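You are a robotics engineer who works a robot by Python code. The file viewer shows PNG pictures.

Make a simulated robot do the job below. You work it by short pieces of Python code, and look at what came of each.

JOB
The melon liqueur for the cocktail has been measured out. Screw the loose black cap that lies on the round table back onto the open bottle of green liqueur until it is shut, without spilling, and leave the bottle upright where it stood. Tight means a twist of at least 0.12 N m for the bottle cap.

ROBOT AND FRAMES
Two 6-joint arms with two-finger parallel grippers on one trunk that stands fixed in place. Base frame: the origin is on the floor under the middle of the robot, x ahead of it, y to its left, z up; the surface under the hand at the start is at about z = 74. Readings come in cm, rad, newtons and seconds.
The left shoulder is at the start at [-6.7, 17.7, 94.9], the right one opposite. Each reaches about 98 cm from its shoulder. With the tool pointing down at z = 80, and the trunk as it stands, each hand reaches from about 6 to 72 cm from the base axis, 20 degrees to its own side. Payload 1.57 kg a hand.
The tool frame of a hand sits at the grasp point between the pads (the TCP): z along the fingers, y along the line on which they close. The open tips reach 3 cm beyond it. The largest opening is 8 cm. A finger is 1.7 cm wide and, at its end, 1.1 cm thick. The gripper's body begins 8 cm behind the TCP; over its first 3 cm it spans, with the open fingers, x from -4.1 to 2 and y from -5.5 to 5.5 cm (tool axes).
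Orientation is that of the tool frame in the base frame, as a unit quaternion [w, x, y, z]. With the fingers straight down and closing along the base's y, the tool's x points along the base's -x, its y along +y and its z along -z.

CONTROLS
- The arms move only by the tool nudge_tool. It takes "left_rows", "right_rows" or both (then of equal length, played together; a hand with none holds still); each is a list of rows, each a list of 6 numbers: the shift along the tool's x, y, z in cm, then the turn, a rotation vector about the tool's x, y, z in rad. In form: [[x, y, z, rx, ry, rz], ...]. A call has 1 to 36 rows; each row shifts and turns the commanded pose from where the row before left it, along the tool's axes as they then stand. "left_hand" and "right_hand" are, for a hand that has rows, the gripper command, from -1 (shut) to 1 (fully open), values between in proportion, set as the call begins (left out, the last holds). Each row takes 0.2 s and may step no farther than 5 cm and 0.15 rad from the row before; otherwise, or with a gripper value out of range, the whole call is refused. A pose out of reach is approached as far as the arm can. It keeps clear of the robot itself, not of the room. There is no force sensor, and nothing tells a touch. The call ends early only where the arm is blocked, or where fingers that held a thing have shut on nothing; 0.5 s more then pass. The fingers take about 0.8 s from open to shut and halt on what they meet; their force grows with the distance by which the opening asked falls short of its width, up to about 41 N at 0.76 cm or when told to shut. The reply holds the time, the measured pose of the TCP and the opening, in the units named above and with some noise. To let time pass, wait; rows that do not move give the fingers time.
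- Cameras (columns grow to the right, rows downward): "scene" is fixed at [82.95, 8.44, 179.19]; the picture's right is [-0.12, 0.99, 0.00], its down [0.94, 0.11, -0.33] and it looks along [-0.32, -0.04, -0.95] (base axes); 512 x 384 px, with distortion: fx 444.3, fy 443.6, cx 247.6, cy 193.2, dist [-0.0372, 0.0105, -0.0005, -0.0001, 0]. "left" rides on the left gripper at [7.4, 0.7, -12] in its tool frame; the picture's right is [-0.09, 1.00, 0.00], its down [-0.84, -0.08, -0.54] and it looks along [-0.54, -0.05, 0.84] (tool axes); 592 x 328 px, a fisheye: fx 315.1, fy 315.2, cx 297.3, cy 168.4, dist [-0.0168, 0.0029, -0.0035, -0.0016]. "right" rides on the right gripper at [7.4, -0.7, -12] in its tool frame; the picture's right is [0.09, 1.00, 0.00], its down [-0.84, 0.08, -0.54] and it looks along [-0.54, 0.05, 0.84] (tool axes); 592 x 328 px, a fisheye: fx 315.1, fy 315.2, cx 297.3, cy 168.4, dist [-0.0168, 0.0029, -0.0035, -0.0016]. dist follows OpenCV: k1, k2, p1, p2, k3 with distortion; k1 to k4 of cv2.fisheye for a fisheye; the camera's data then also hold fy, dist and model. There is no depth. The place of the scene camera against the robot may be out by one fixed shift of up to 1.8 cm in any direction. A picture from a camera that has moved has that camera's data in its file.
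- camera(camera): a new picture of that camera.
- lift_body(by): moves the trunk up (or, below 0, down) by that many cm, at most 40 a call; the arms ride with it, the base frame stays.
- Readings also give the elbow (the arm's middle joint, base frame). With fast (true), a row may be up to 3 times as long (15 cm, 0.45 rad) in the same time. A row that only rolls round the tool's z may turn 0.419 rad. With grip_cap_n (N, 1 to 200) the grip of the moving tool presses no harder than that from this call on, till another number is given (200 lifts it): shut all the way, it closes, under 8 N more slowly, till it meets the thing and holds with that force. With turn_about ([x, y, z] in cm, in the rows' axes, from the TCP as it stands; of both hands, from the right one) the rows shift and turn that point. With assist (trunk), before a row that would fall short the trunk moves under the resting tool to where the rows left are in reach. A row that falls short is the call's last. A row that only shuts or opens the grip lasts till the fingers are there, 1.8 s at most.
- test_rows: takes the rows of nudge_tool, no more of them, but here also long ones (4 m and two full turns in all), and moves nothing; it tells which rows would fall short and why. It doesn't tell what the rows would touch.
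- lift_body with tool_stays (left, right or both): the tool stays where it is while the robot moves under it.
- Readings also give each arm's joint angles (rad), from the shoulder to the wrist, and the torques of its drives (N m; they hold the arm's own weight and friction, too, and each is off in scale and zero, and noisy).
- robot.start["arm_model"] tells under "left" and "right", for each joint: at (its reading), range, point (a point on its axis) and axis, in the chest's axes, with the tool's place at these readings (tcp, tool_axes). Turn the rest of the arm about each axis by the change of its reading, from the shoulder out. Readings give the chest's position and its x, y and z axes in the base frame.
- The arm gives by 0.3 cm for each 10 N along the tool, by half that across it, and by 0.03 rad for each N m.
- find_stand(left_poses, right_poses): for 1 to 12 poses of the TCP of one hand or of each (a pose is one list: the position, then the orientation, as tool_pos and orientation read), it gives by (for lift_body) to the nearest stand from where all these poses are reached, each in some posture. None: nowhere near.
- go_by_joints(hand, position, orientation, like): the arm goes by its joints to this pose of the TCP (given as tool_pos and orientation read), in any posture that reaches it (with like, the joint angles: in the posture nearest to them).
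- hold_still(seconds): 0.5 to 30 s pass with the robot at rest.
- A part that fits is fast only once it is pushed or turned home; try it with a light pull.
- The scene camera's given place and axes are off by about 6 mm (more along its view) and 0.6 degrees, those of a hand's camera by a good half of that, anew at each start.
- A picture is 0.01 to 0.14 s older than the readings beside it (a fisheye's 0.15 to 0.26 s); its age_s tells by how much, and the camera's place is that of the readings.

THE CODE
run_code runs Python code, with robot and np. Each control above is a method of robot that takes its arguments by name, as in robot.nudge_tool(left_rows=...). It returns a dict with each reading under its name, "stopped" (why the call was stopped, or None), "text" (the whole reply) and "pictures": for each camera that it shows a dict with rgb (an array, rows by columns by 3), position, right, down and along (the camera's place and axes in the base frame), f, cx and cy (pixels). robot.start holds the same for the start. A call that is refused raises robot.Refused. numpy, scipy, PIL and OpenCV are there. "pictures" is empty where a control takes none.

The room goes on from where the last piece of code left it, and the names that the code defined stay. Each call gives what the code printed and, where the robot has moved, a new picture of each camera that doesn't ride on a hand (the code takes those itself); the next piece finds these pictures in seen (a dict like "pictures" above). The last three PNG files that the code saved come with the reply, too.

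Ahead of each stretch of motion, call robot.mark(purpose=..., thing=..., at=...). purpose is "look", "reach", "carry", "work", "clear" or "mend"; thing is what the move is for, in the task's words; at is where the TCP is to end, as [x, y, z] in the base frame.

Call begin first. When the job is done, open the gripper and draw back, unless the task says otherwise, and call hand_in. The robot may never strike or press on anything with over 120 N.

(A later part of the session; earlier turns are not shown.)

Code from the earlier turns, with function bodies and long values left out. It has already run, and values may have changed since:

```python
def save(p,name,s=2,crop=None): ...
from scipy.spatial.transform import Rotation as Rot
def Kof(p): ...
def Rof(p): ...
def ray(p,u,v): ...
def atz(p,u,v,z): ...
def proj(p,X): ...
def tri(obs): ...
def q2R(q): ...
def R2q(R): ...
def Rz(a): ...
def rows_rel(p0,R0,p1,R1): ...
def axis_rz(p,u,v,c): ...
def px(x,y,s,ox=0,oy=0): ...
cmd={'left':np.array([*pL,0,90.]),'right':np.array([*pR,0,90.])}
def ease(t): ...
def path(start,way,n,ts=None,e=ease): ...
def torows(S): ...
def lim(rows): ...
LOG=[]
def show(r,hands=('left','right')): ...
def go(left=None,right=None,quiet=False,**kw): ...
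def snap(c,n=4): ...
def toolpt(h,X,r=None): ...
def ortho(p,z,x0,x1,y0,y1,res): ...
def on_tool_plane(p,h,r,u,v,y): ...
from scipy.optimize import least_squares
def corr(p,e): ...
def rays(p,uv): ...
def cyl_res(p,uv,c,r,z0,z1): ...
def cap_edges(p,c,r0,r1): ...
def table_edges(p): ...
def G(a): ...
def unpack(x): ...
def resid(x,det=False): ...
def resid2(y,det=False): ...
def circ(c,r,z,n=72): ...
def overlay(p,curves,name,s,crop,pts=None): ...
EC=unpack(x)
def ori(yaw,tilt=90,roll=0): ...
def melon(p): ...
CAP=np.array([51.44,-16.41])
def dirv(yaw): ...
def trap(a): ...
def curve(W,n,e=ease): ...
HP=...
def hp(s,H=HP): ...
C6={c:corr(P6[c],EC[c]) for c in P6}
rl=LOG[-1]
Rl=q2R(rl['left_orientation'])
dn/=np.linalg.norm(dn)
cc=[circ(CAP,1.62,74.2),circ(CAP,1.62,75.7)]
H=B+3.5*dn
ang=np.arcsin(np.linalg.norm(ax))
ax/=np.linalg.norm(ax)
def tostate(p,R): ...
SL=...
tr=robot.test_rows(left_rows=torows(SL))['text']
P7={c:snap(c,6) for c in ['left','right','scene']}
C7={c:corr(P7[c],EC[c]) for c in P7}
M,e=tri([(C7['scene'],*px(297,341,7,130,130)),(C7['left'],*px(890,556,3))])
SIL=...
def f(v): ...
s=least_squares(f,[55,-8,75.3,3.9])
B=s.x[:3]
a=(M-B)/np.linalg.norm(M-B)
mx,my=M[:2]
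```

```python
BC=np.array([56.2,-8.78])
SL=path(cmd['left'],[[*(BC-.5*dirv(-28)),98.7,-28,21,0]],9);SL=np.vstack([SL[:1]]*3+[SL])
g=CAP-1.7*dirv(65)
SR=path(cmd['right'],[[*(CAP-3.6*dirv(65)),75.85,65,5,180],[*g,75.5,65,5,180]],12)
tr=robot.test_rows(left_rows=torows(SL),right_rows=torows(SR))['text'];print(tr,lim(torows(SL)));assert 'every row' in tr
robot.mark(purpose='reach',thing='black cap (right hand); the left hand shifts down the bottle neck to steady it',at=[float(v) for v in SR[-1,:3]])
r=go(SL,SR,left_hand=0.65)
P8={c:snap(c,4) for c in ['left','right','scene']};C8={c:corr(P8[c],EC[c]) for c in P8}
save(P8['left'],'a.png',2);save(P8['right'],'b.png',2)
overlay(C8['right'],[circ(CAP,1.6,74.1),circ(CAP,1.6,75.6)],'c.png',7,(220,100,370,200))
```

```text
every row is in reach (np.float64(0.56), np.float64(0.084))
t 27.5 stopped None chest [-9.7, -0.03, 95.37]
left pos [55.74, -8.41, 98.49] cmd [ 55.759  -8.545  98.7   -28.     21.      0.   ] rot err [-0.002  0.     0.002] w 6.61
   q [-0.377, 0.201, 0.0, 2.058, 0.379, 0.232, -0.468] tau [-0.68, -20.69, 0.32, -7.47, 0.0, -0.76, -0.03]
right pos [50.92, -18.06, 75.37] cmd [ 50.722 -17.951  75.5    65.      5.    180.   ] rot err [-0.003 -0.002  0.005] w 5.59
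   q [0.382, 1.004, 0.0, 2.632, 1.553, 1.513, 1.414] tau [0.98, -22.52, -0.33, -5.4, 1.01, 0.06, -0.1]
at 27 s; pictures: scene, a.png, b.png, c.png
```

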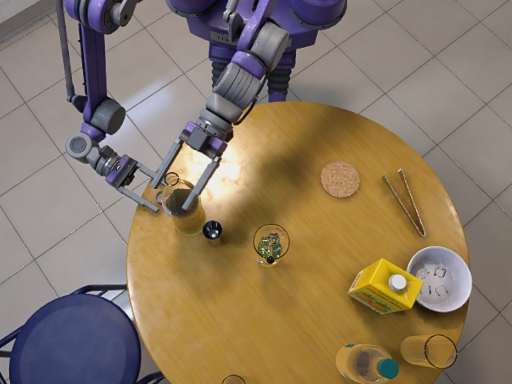

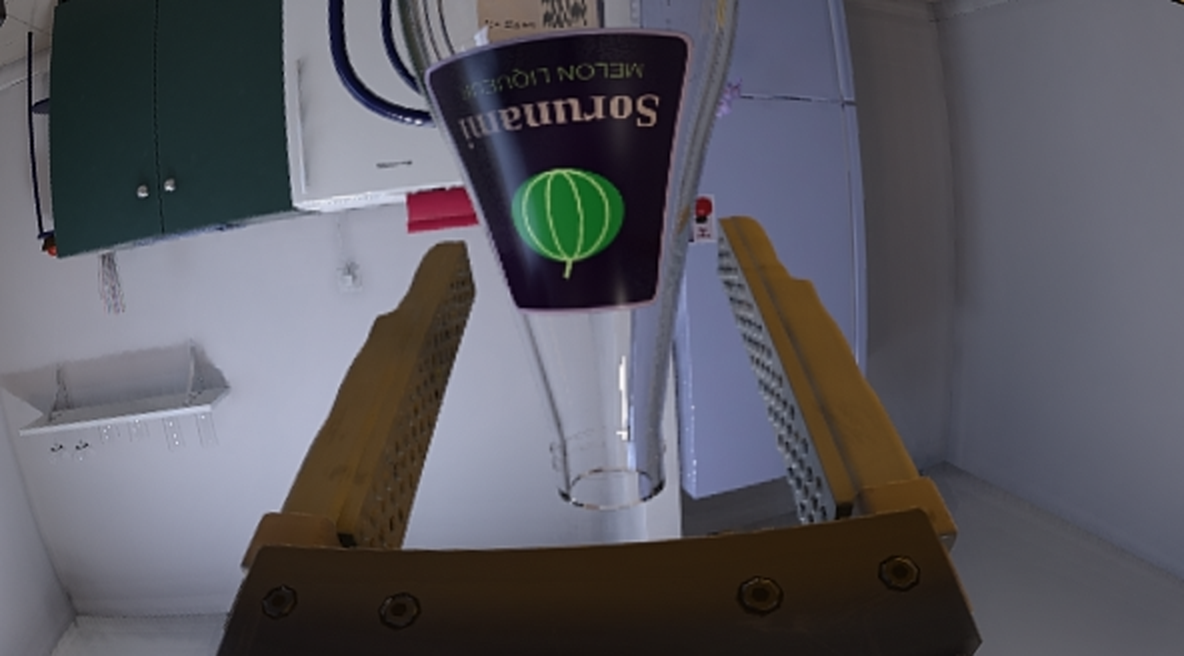

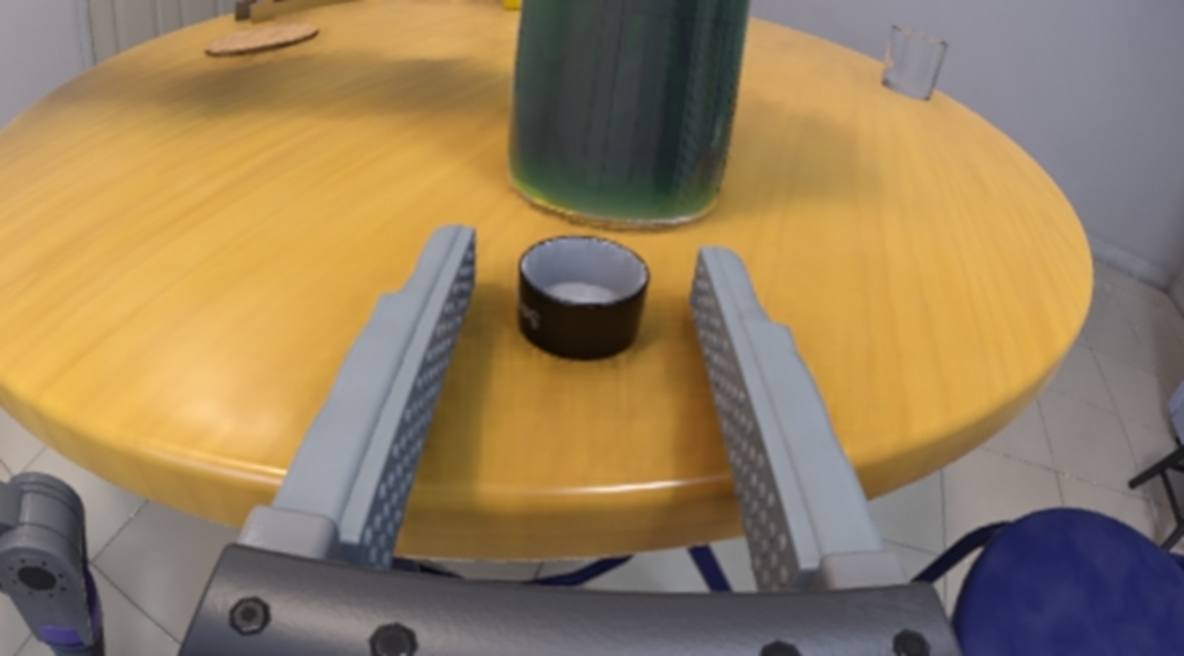

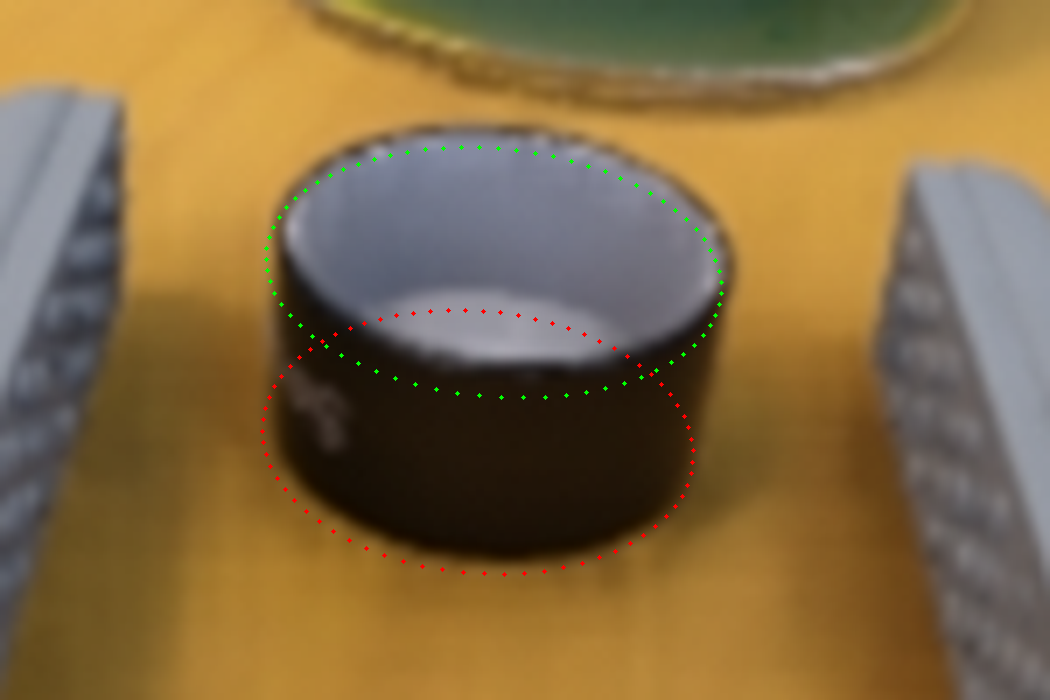

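```python
robot.mark(purpose='reach',thing='black cap',at=[float(v) for v in cmd['right'][:3]])
r=go(right=np.array([cmd['right']]*2),right_hand=-1,grip_cap_n=20)
P9={c:snap(c,4) for c in ['right']};r9=r
assert 2.7<r['right_gripper_width']<3.5
n=32;t=np.linspace(0,1,n+1)
e_=BC-1.7*dirv(80)
SR=path(cmd['right'],[[50.6,-18.3,81,65,5,180],[52,-18.3,94,71,0,90],[54.5,-15.5,104.5,78,-4,0],[55.5,-12.5,105.6,80,-5,0],[*e_,105.1,80,-5,0]],n,ts=[0,.16,.5,.78,.9,1],e=trap(.13))
SR[:,5]=180*(1-trap(.14)(np.clip((t-.14)/.78,0,1)))
print(lim(torows(SR)))
m=[]
for b in SR:
    Hh=hp(b,HP[:12]*[1,.7,1]);over=np.linalg.norm(Hh[:,:2]-[61.25,18.1],axis=1)<42
    m.append([Hh[over,2].min()-74.2,(np.linalg.norm(Hh[:,:2]-BC,axis=1)-np.interp(Hh[:,2],[92,96,103.3,103.4],[3.9,2.6,1.4,-5])).min()])
print(np.array(m).T)
SL=np.array([cmd['left']]*(n+1))
tr=robot.test_rows(right_rows=torows(SR))['text'];print(tr);assert 'every row' in tr and np.min(m)>0.1
robot.mark(purpose='carry',thing='black cap, turned over, to the mouth of the bottle',at=[float(v) for v in SR[-1,:3]])
r=go(SL,SR,left_hand=-1)
P10={c:snap(c,6) for c in ['left','right','scene']};C10={c:corr(P10[c],EC[c]) for c in P10};r10=r
save(P10['left'],'a.png',3);save(P10['right'],'b.png',3);save(P10['scene'],'c.png',10,(120,130,220,230))
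```

```text
t 29.0 stopped None chest [-9.7, -0.03, 95.37]
left pos [55.75, -8.4, 98.49] cmd [ 55.759  -8.545  98.7   -28.     21.      0.   ] rot err [-0.003  0.     0.004] w 6.61
   q [-0.377, 0.201, 0.0, 2.058, 0.38, 0.232, -0.468] tau [-0.91, -20.43, 0.31, -7.8, 0.0, -0.87, -0.01]
right pos [50.92, -18.05, 75.37] cmd [ 50.722 -17.951  75.5    65.      5.    180.   ] rot err [-0.003 -0.002  0.005] w 3.26
   q [0.382, 1.004, 0.0, 2.632, 1.553, 1.513, 1.414] tau [1.2, -22.15, 0.46, -5.51, 1.09, 0.07, -0.17]
(np.float64(1.69), np.float64(0.148))
[[ 0.192  0.249  0.605  1.395  2.528  3.76   4.932  5.966  6.927  7.935
   9.012 10.157 11.369 12.644 13.977 15.362 16.792 18.312 19.788 21.374
  22.988 24.546 25.962 26.828 27.678 28.423 29.11  29.622 29.826 29.752
  29.568 29.461 29.443]
 [ 3.887  3.893  3.928  4.006  4.108  4.194  4.232  4.192  4.102  3.993
   3.882  3.778  3.691  3.771  3.831  3.637  3.48   3.475  3.754  3.81
   3.605  3.332  3.055  2.794  2.556  6.623  8.08   7.89   7.912  7.972
   8.093  8.168  8.181]]
every row is in reach
t 36.1 stopped None chest [-9.7, -0.03, 95.37]
left pos [55.73, -8.44, 98.49] cmd [ 55.759  -8.545  98.7   -28.     21.      0.   ] rot err [-0.001 -0.001  0.   ] w 4.46
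   q [-0.377, 0.201, 0.0, 2.058, 0.374, 0.232, -0.464] tau [-0.54, -19.98, 0.3, -7.44, -0.15, -0.88, 0.1]
right pos [55.9, -10.51, 104.99] cmd [ 55.905 -10.454 105.1    80.     -5.      0.   ] rot err [-0.003  0.002  0.004] w 3.26
   q [0.25, 0.572, 0.0, 1.918, 1.684, 1.665, -1.726] tau [0.26, -23.12, -0.33, -9.34, 1.13, -0.02, -0.04]
at 36 s; pictures: scene, a.png, b.png, c.png
```

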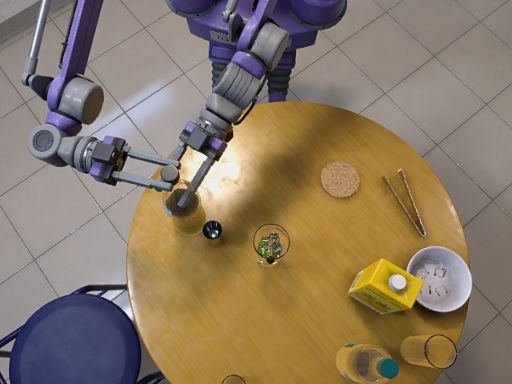

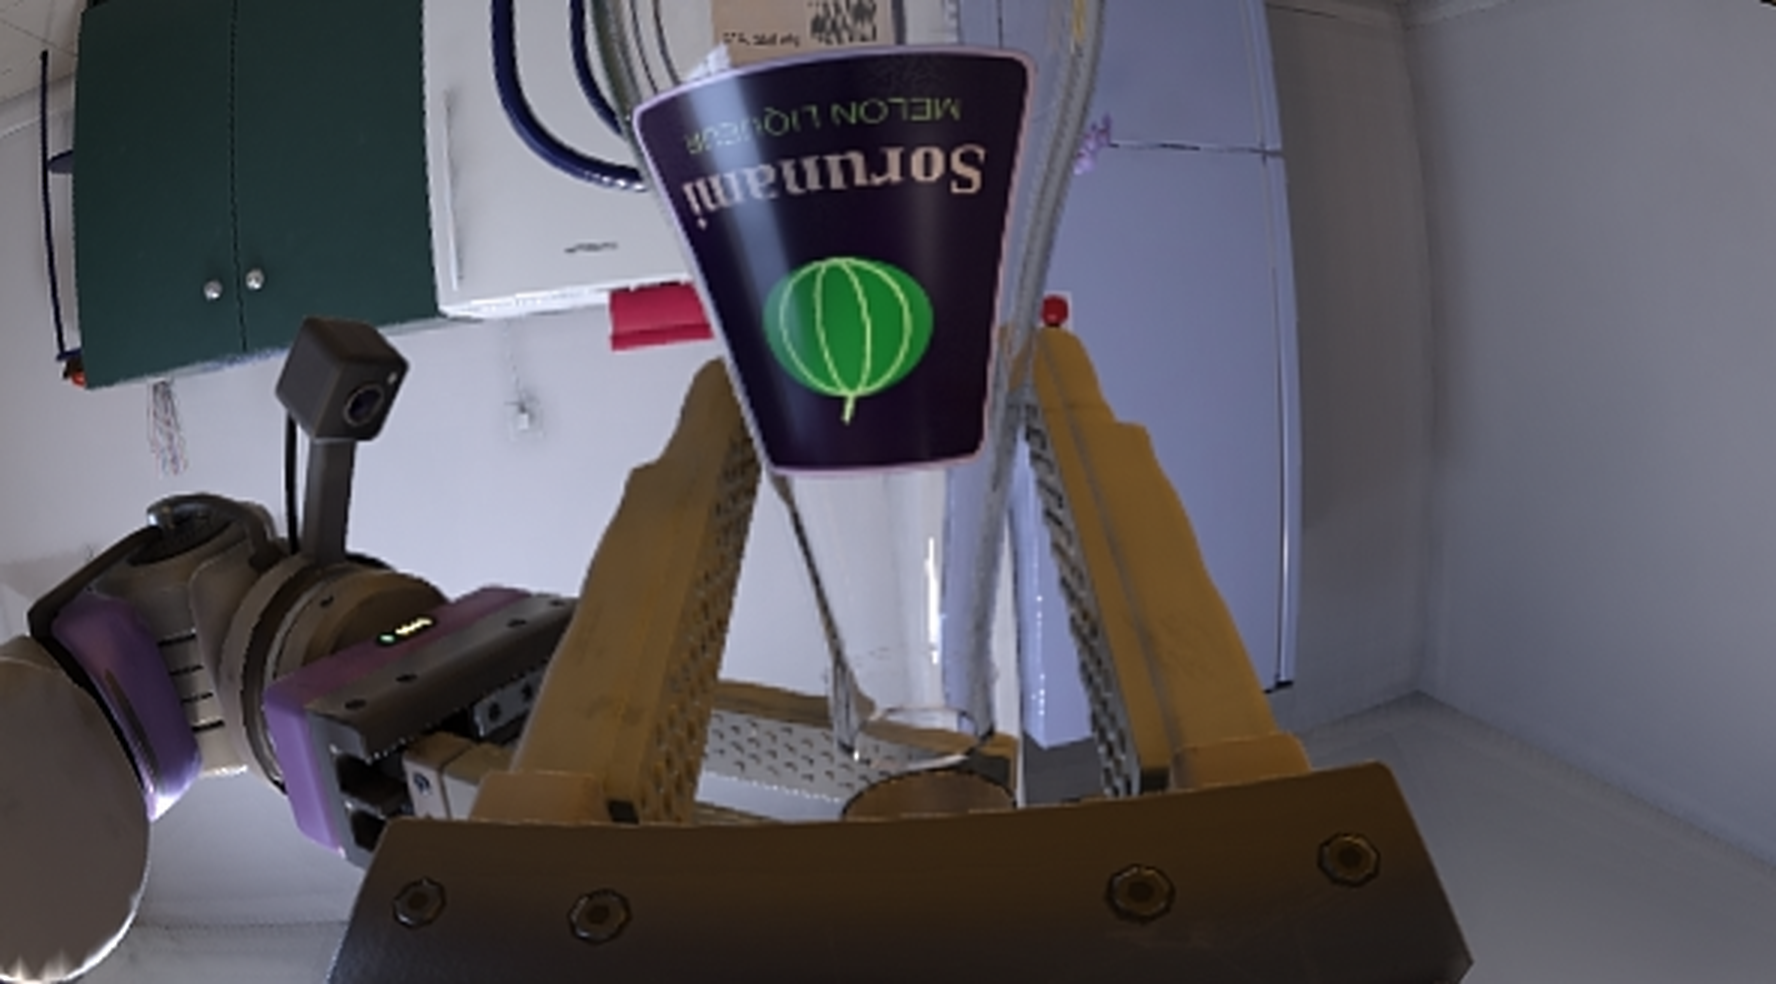

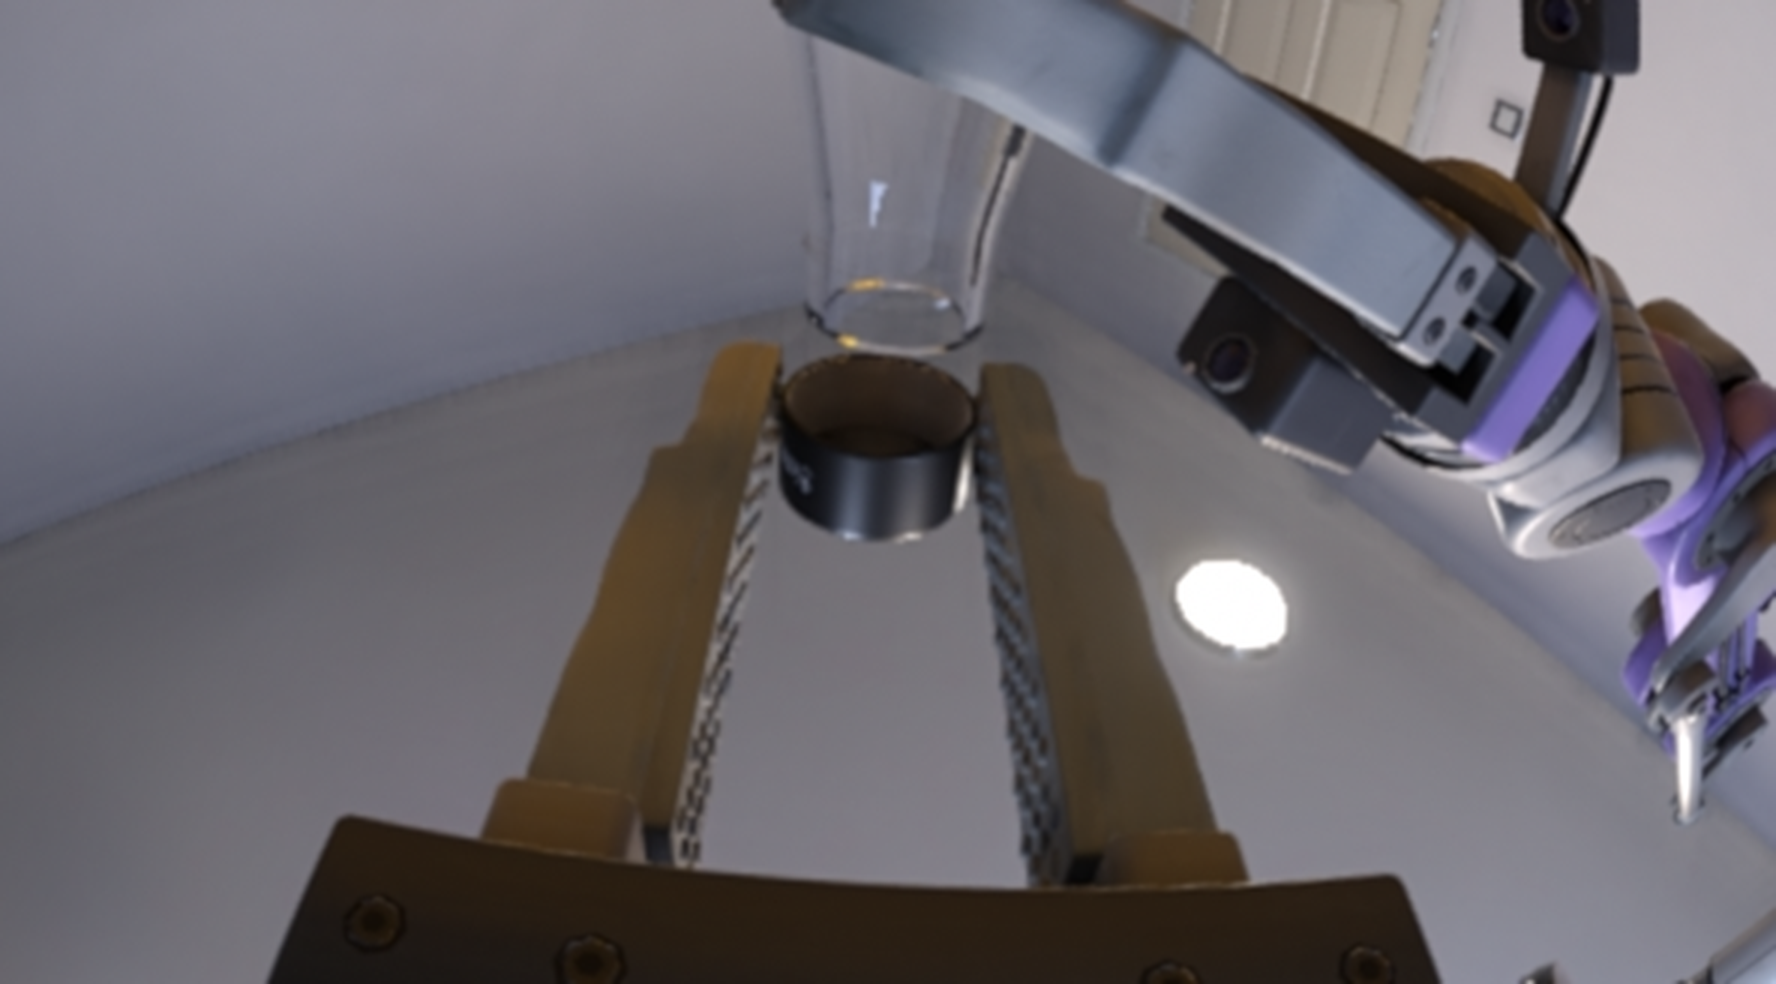

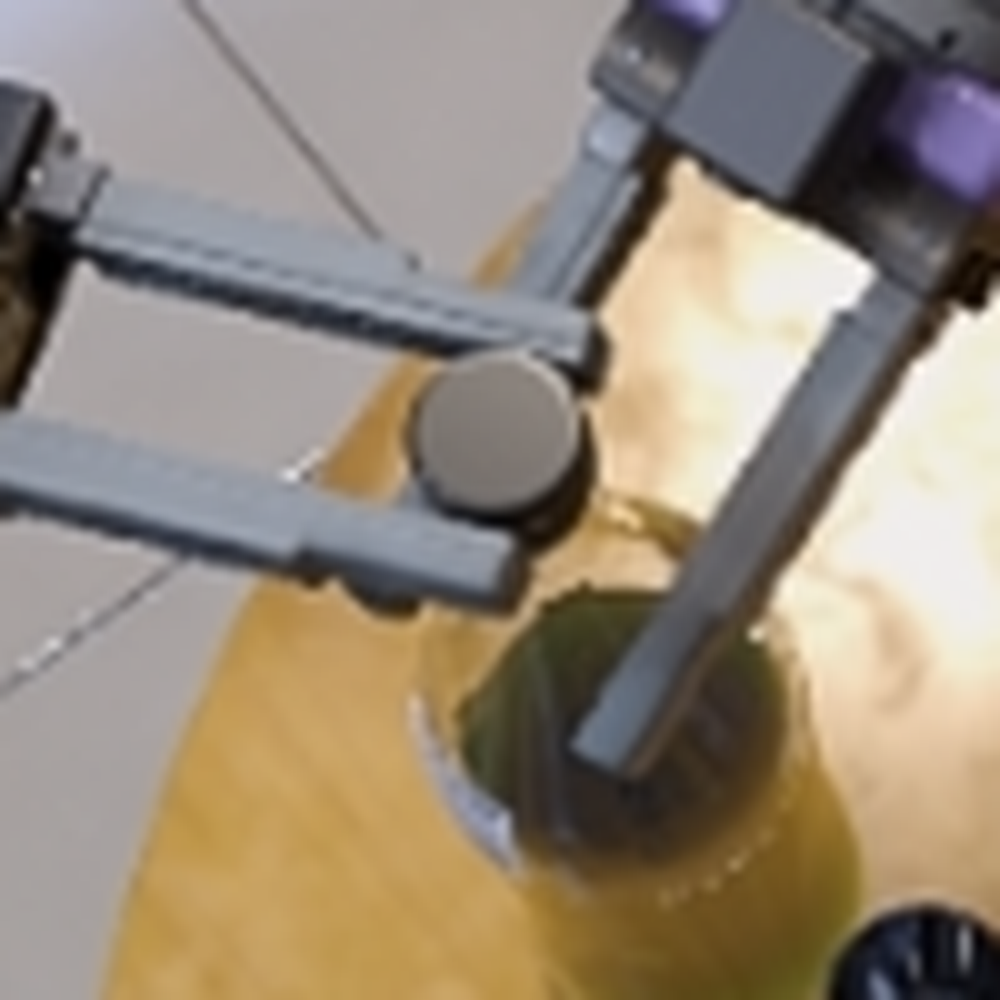

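```python
def gam(p,g=.6):
    q=dict(p);q['rgb']=(255*(p['rgb']/255.)**g).astype(np.uint8);return q
save(gam(P10['left']),'a.png',12,(265,210,355,285));save(gam(P10['right']),'b.png',10,(245,75,345,190))
```

```text
at 36 s; pictures: a.png, b.png
```

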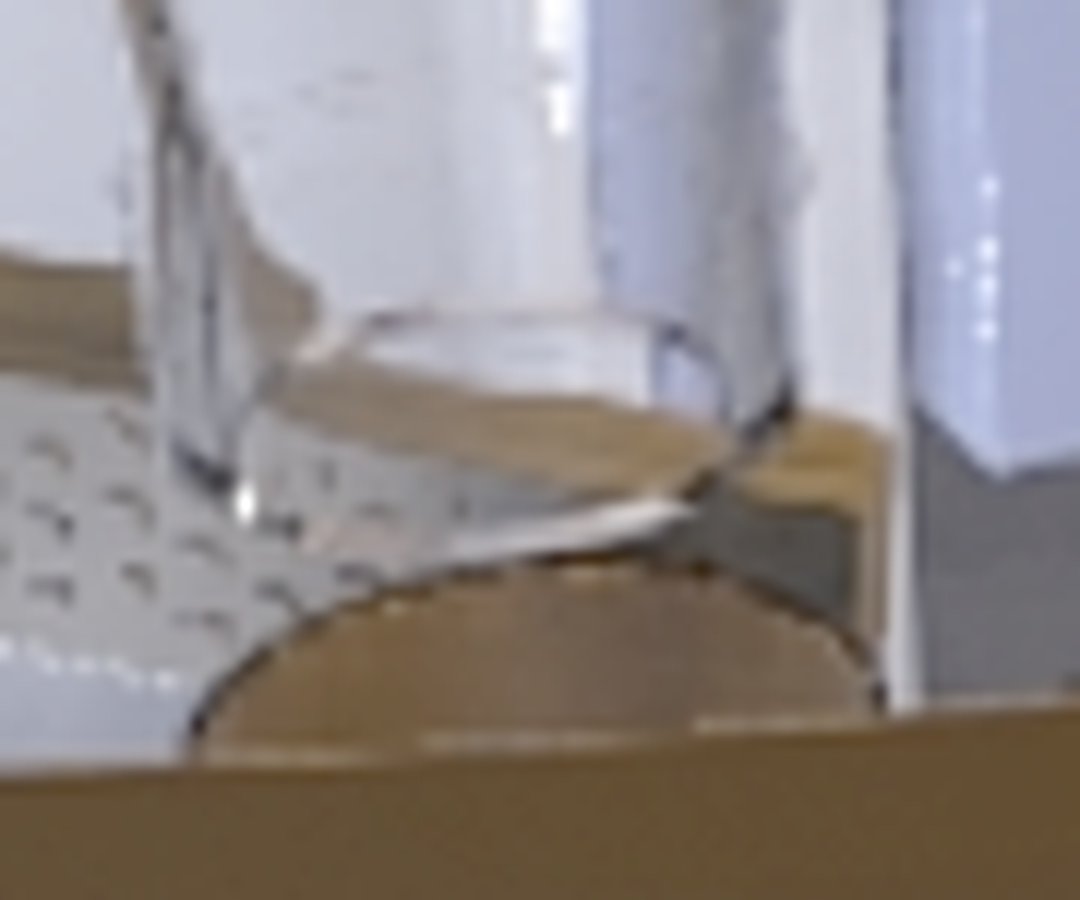

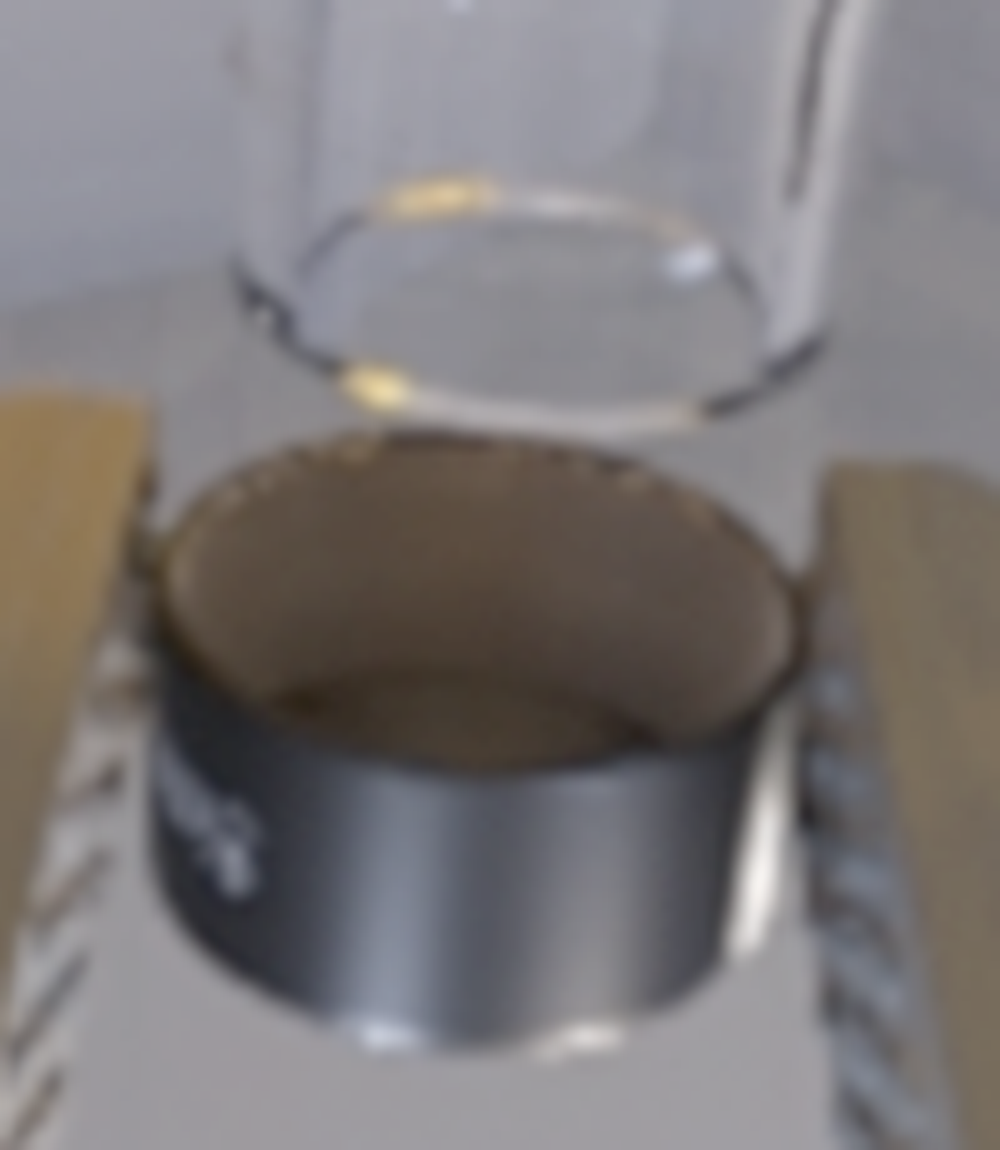

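```python
mo={'left':[px(*q,12,265,210) for q in [(162,435),(200,490),(290,542),(400,560),(520,560),(620,540),(700,505),(770,445),(795,385)]],
'right':[px(*q,10,245,75) for q in [(232,270),(262,335),(330,383),(440,422),(570,437),(700,425),(790,385),(828,335)]]}
ca={'left':[px(*q,12,265,210) for q in [(187,740),(215,680),(300,620),(430,572),(560,553),(700,558),(800,603),(865,658),(888,700)]],
'right':[px(*q,10,245,75) for q in [(150,575),(190,510),(280,452),(390,428),(520,433),(640,462),(740,520),(805,610),(770,700),(640,765),(480,782),(320,748),(200,675)]]}
def fitc(obs,C,x0):
    s=least_squares(lambda v:np.concatenate([cyl_res(C[c],obs[c],v[:2],v[3],v[2],v[2]) for c in obs]),x0);return s.x,np.sqrt((s.fun**2).mean())
m_,e1=fitc(mo,C10,[*BC,103.2,1.4]);c_,e2=fitc(ca,C10,[*BC,104.6,1.6]);print(m_,e1,c_,e2,m_-c_)
def f(v):
    C={'left':C10['left'],'right':dict(C10['right'])};C['right']['position']=C10['right']['position']+v[8:11]
    return np.concatenate([cyl_res(C[c],o[c],w[:2],w[3],w[2],w[2])/.4 for o,w in((mo,v[:4]),(ca,v[4:8])) for c in o]+[v[8:11]/.2])
s=least_squares(f,np.r_[m_,c_,0,0,0]);print(s.x,np.sqrt((s.fun**2).mean()),s.x[:4]-s.x[4:8])
v=s.x;Cr=dict(C10['right']);Cr['position']=Cr['position']+v[8:11]
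cc=[circ(v[:2],v[3],v[2]),circ(v[4:6],v[7],v[6]),circ(v[4:6],v[7],v[6]+1.5)]
overlay(gam(C10['left']),cc,'a.png',10,(265,210,355,285));overlay(gam(Cr),cc,'b.png',8,(245,75,345,190))
```

```text
[ 55.969  -8.507 103.06    1.351] 0.8103523629393357 [ 56.099  -8.475 104.703   1.574] 0.5719280761996356 [-0.13  -0.032 -1.643 -0.223]
[ 56.077  -8.614 103.174   1.346  56.2    -8.57  104.818   1.576   0.102
   0.064   0.234] 0.7693022470153945 [-0.123 -0.044 -1.645 -0.23 ]
at 36 s; pictures: a.png, b.png
```

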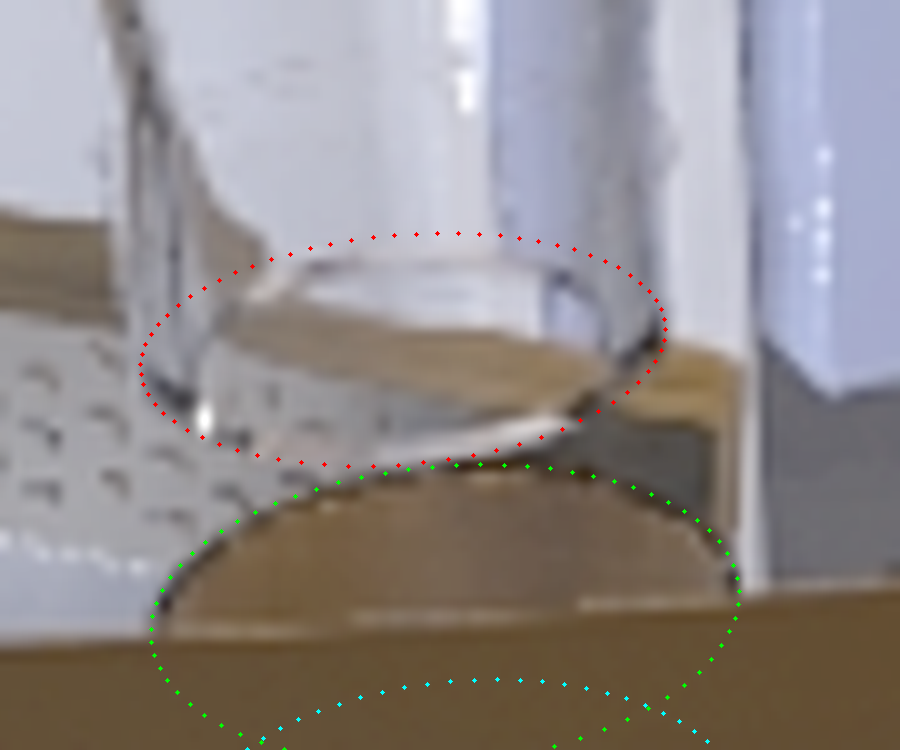

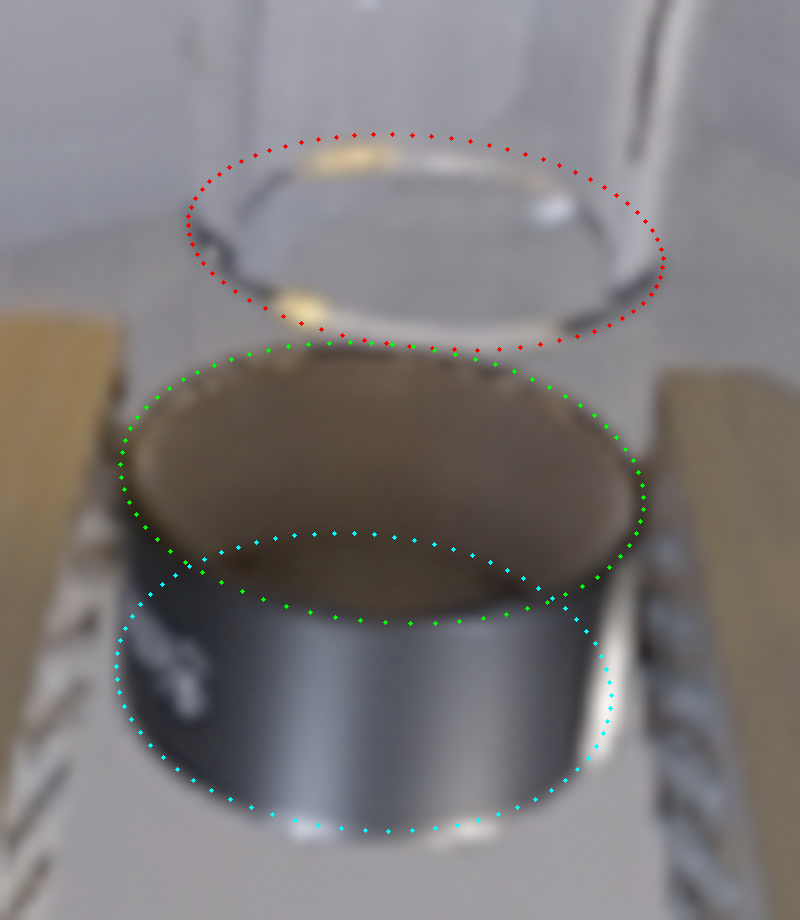

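```python
c0=cmd['right'].copy()
SR=path(c0,[c0+[-.12,-.04,-1.0,0,0,0],c0+[-.12,-.04,-2.4,0,0,0]],8)
robot.mark(purpose='carry',thing='black cap onto the neck of the bottle',at=[float(v) for v in SR[-1,:3]])
r=go(right=SR)
P11={c:snap(c,6) for c in ['left','right']};C11={c:corr(P11[c],EC[c]) for c in P11};r11=r
save(gam(P11['left']),'a.png',8,(245,185,365,285));save(gam(P11['right']),'b.png',7,(225,60,375,200))
```

```text
t 38.2 stopped None chest [-9.7, -0.03, 95.37]
left pos [55.73, -8.45, 98.49] cmd [ 55.759  -8.545  98.7   -28.     21.      0.   ] rot err [-0.001 -0.001  0.   ] w 4.46
   q [-0.377, 0.201, 0.0, 2.058, 0.374, 0.232, -0.464] tau [-0.96, -21.16, -0.01, -7.46, -0.14, -0.79, 0.17]
right pos [55.76, -10.59, 102.67] cmd [ 55.785 -10.494 102.7    80.     -5.      0.   ] rot err [-0.    -0.001  0.001] w 3.26
   q [0.25, 0.606, 0.0, 1.977, 1.686, 1.663, -1.728] tau [1.03, -22.23, 0.18, -10.28, 1.18, 0.2, -0.09]
at 38 s; pictures: scene, a.png, b.png
```

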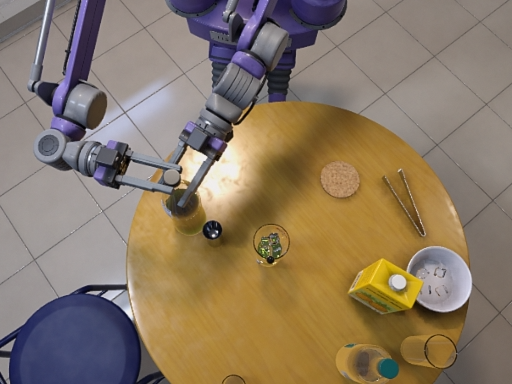

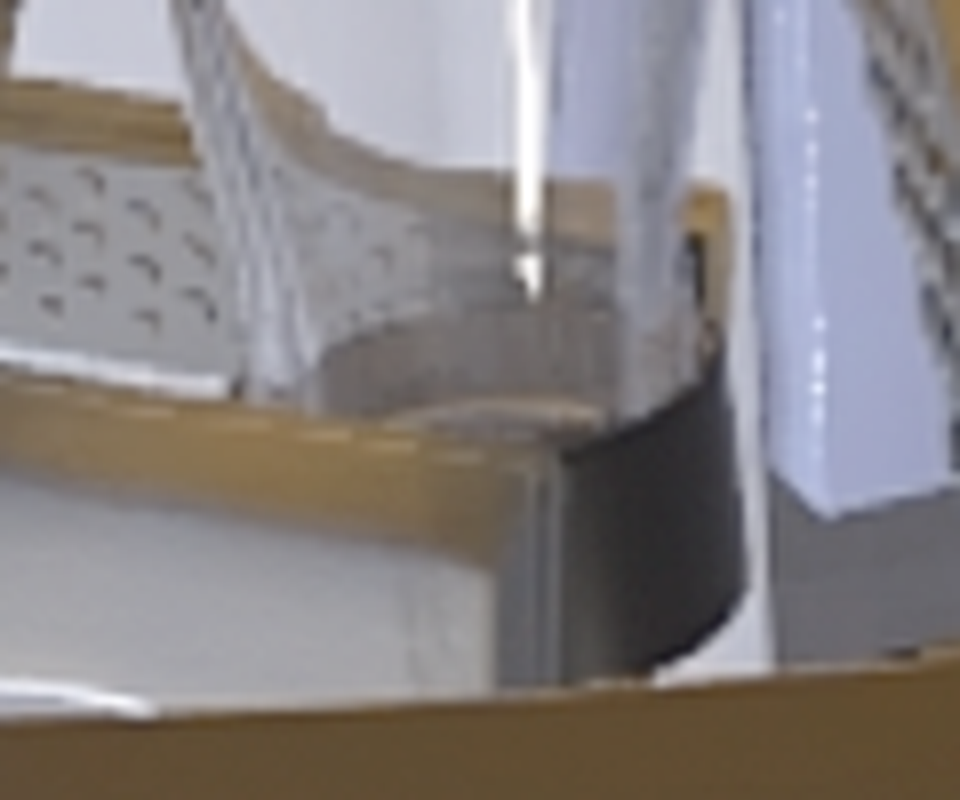

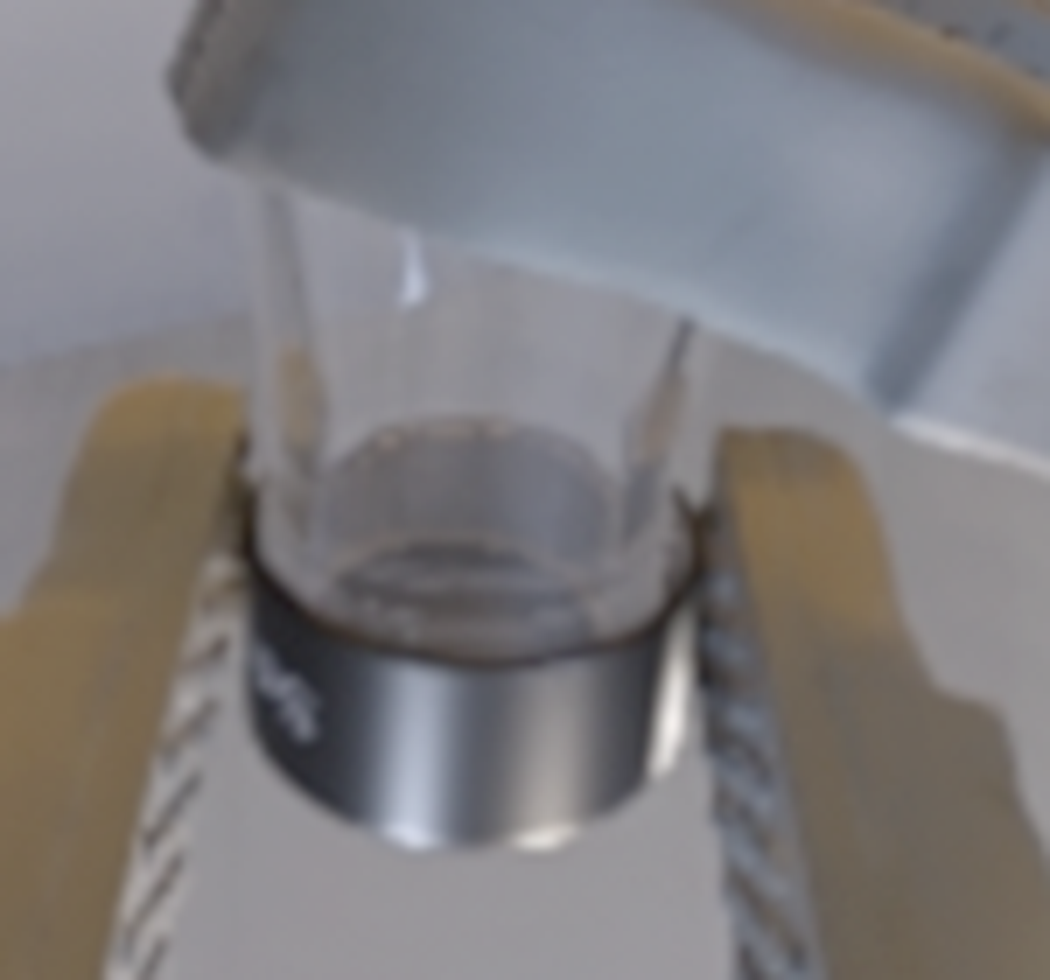

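```python
c0=cmd['right'].copy()
r=go(right=path(c0,[c0+[0,0,-.25,0,0,0]],2))
P12={c:snap(c,4) for c in ['left','right']}
c0=cmd['right'].copy();n=21;t=np.linspace(0,1,n+1)
piv0=c0[:3]+ori(*c0[3:]).apply([0,0,1.85]);piv1=np.array([56.08,-8.7,105.45-1.85])
tilt=-5+95*trap(.3)(np.clip(t/.8,0,1));yaw=80+96*trap(.2)(np.clip((t-.2)/.8,0,1))
def mk(n):
    t=np.linspace(0,1,n+1);tilt=-5+95*ease(np.clip(t/.8,0,1));yaw=80+96*ease(np.clip((t-.28)/.72,0,1))
    return np.array([np.r_[piv0+(piv1-piv0)*ease(s)+[0,0,1.0*np.sin(np.pi*s)]-ori(a,b,0).apply([0,0,1.85]),a,b,0] for s,a,b in zip(t,yaw,tilt)])
while lim(torows(mk(n)))[1]>.148: n+=1
SR=mk(n);SR=np.vstack([SR[:1]]*3+[SR]);print(n,lim(torows(SR)))
tr=robot.test_rows(right_rows=torows(SR))['text'];print(tr);assert 'every row' in tr
robot.mark(purpose='reach',thing='black cap from above, to screw it',at=[float(v) for v in SR[-1,:3]])
r=go(right=SR,right_hand=0.35)
P13={c:snap(c,6) for c in ['left','right']};C13={c:corr(P13[c],EC[c]) for c in P13};r13=r
save(gam(P13['left']),'a.png',6,(205,165,405,295));save(gam(P13['right']),'b.png',7,(215,70,375,190));save(P13['right'],'c.png',2)
```

```text
t 38.8 stopped None chest [-9.7, -0.04, 95.37]
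left pos [55.73, -8.43, 98.5] cmd [ 55.759  -8.545  98.7   -28.     21.      0.   ] rot err [ 0.    -0.     0.004] w 4.46
   q [-0.377, 0.201, 0.0, 2.058, 0.372, 0.232, -0.463] tau [-1.04, -20.06, 0.53, -7.38, 0.04, -0.89, -0.08]
right pos [55.77, -10.51, 102.55] cmd [ 55.785 -10.494 102.45   80.     -5.      0.   ] rot err [-0.001 -0.     0.   ] w 3.26
   q [0.25, 0.609, 0.0, 1.981, 1.688, 1.663, -1.728] tau [0.74, -21.7, 0.53, -9.08, 0.53, 0.24, -0.09]
30 (np.float64(0.28), np.float64(0.144))
every row is in reach
t 45.9 stopped None chest [-9.7, -0.03, 95.37]
left pos [55.74, -8.45, 98.5] cmd [ 55.759  -8.545  98.7   -28.     21.      0.   ] rot err [0.002 0.001 0.002] w 4.44
   q [-0.377, 0.201, 0.0, 2.058, 0.374, 0.232, -0.464] tau [-0.71, -20.77, 0.23, -7.42, 0.14, -0.65, -0.11]
right pos [55.98, -8.87, 105.46] cmd [ 56.08  -8.7  105.45 176.    90.     0.  ] rot err [-0.002 -0.002 -0.   ] w 5.35
   q [-0.159, 0.567, 0.0, 1.122, -0.03, 1.403, -2.909] tau [0.05, -23.18, 0.76, -10.6, 0.11, -0.06, -0.1]
at 46 s; pictures: scene, a.png, b.png, c.png
```

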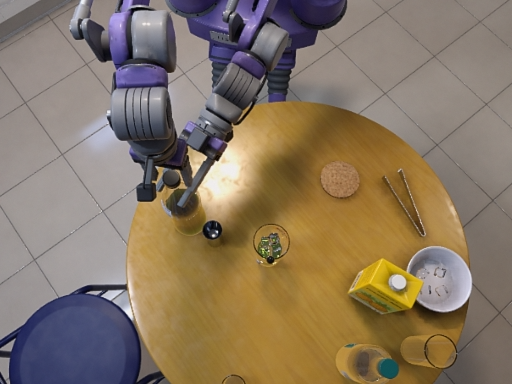

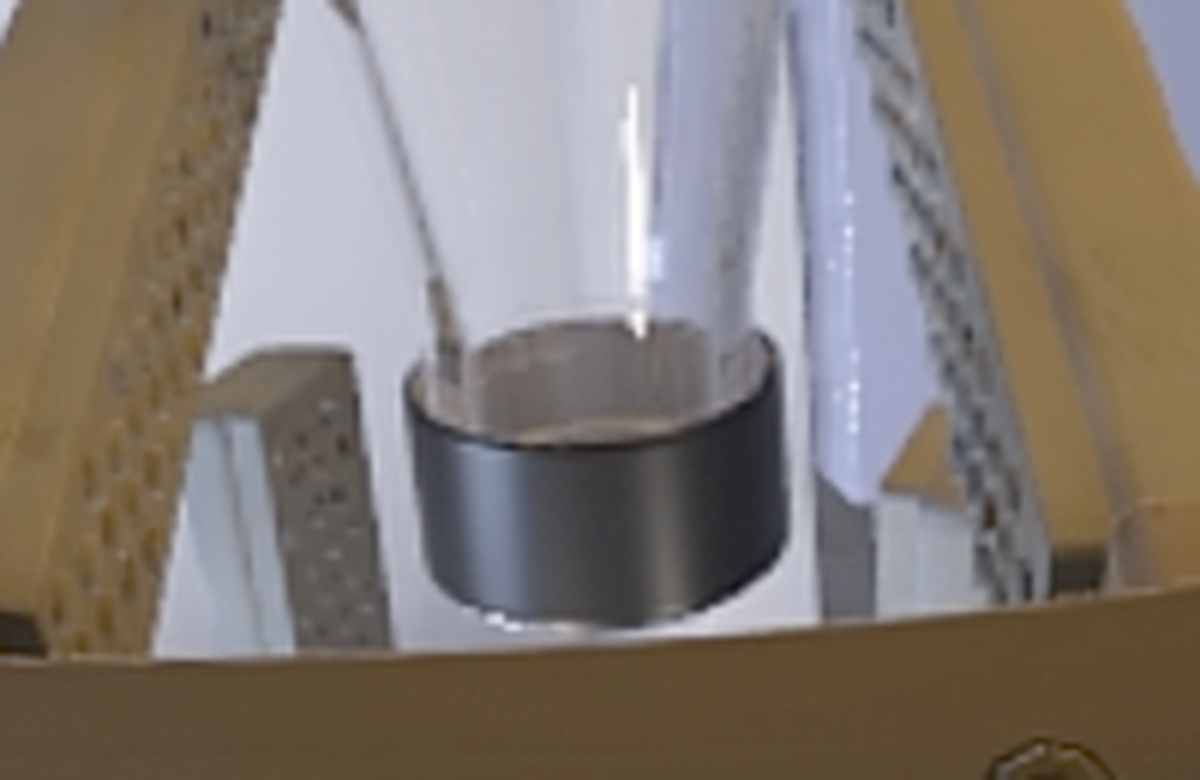

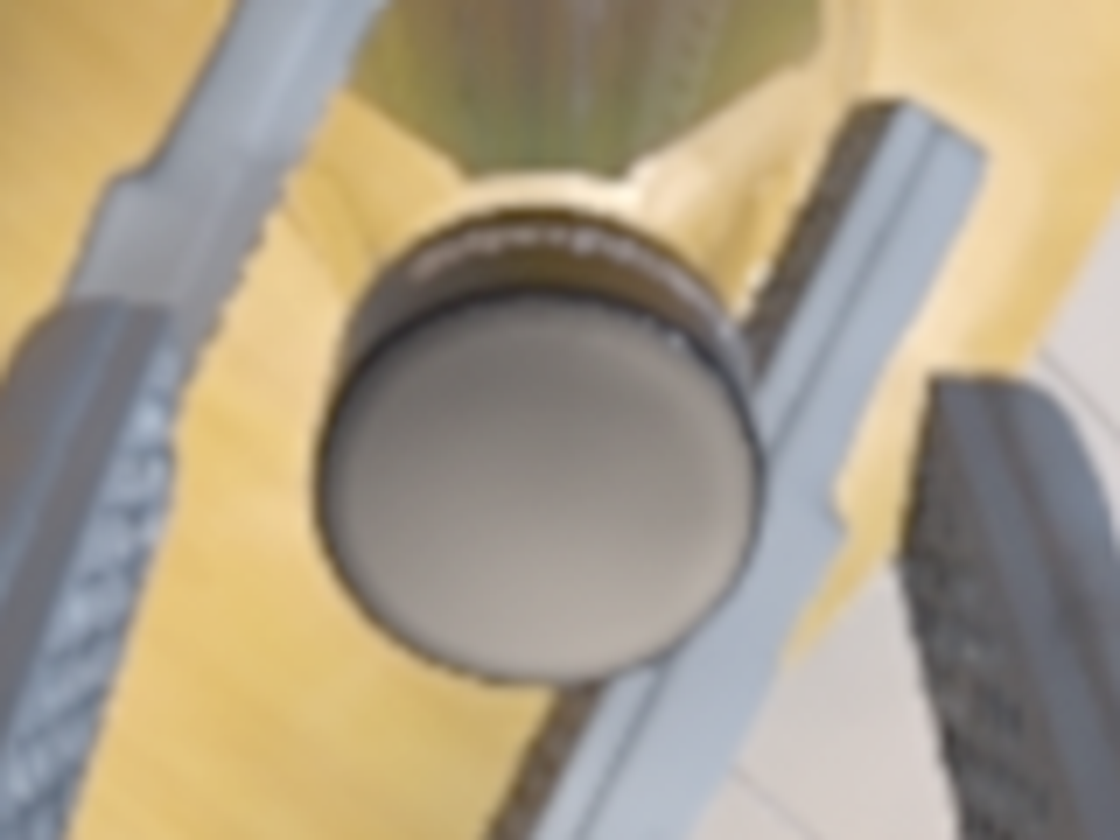

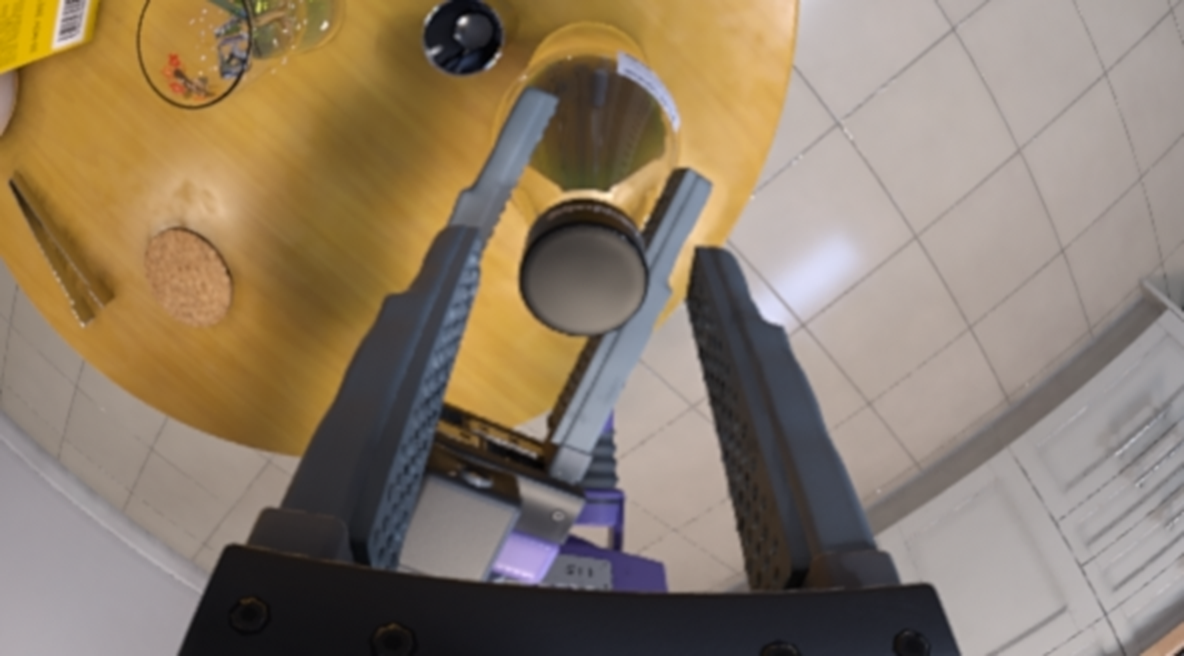

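```python
L=lambda *q:px(*q,6,205,165);Rr=lambda *q:px(*q,7,215,70)
rim={'left':[L(*q) for q in [(402,388),(420,418),(480,442),(560,449),(650,441),(730,413),(770,380),(778,350)]],'right':[Rr(*q) for q in [(355,310),(400,255),(470,216),(545,205),(620,220),(690,264),(735,325)]]}
sil={'left':[L(*q) for q in [(412,470),(424,560),(470,610),(560,629),(660,622),(750,585),(791,530),(786,440)]],'right':[Rr(*q) for q in [(312,480),(335,575),(410,655),(520,687),(630,672),(720,605),(765,500)]]}
tipsR=[([.85,-1,3],Rr(170,305)),([-.85,-1,3],Rr(176,480)),([.85,1,3],Rr(932,378)),([-.85,1,3],Rr(898,560))]
tipsL=[([.85,1,3],L(353,351)),([-.85,1,3],L(260,418)),([-.85,-1,3],L(880,490))]
def f(v):
    C={'right':dict(C13['right']),'left':dict(C13['left'])};C['right']['position']=C13['right']['position']+v[5:8];C['left']['position']=C13['left']['position']+v[8:11]
    o=[cyl_res(C[c],rim[c],v[:2],v[3],v[2],v[2])/.5 for c in rim]+[cyl_res(C[c],sil[c],v[:2],v[3],v[2],v[2]+v[4])/.5 for c in sil]
    for c,T in(('right',tipsR),('left',tipsL)):
        for X,q in T:o.append((proj(C[c],toolpt('right',np.array(X)*[1,v[11],1],r13))[0]-q)/.8)
    return np.concatenate(o+[v[5:11]/.2])
s=least_squares(f,[56.1,-8.7,102.3,1.58,1.55,0,0,0,0,0,0,2.8]);print(s.x,np.sqrt((s.fun**2).mean()));print('tip centre',toolpt('right',[0,0,3],r13))
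```

```text
[ 56.049  -8.837 102.04    1.597   1.627  -0.091   0.104   0.338  -0.135
  -0.153  -0.193   2.837] 0.8619886958500831
tip centre [ 55.986  -8.876 102.46 ]
at 46 s; pictures: none, as the robot has not moved
```

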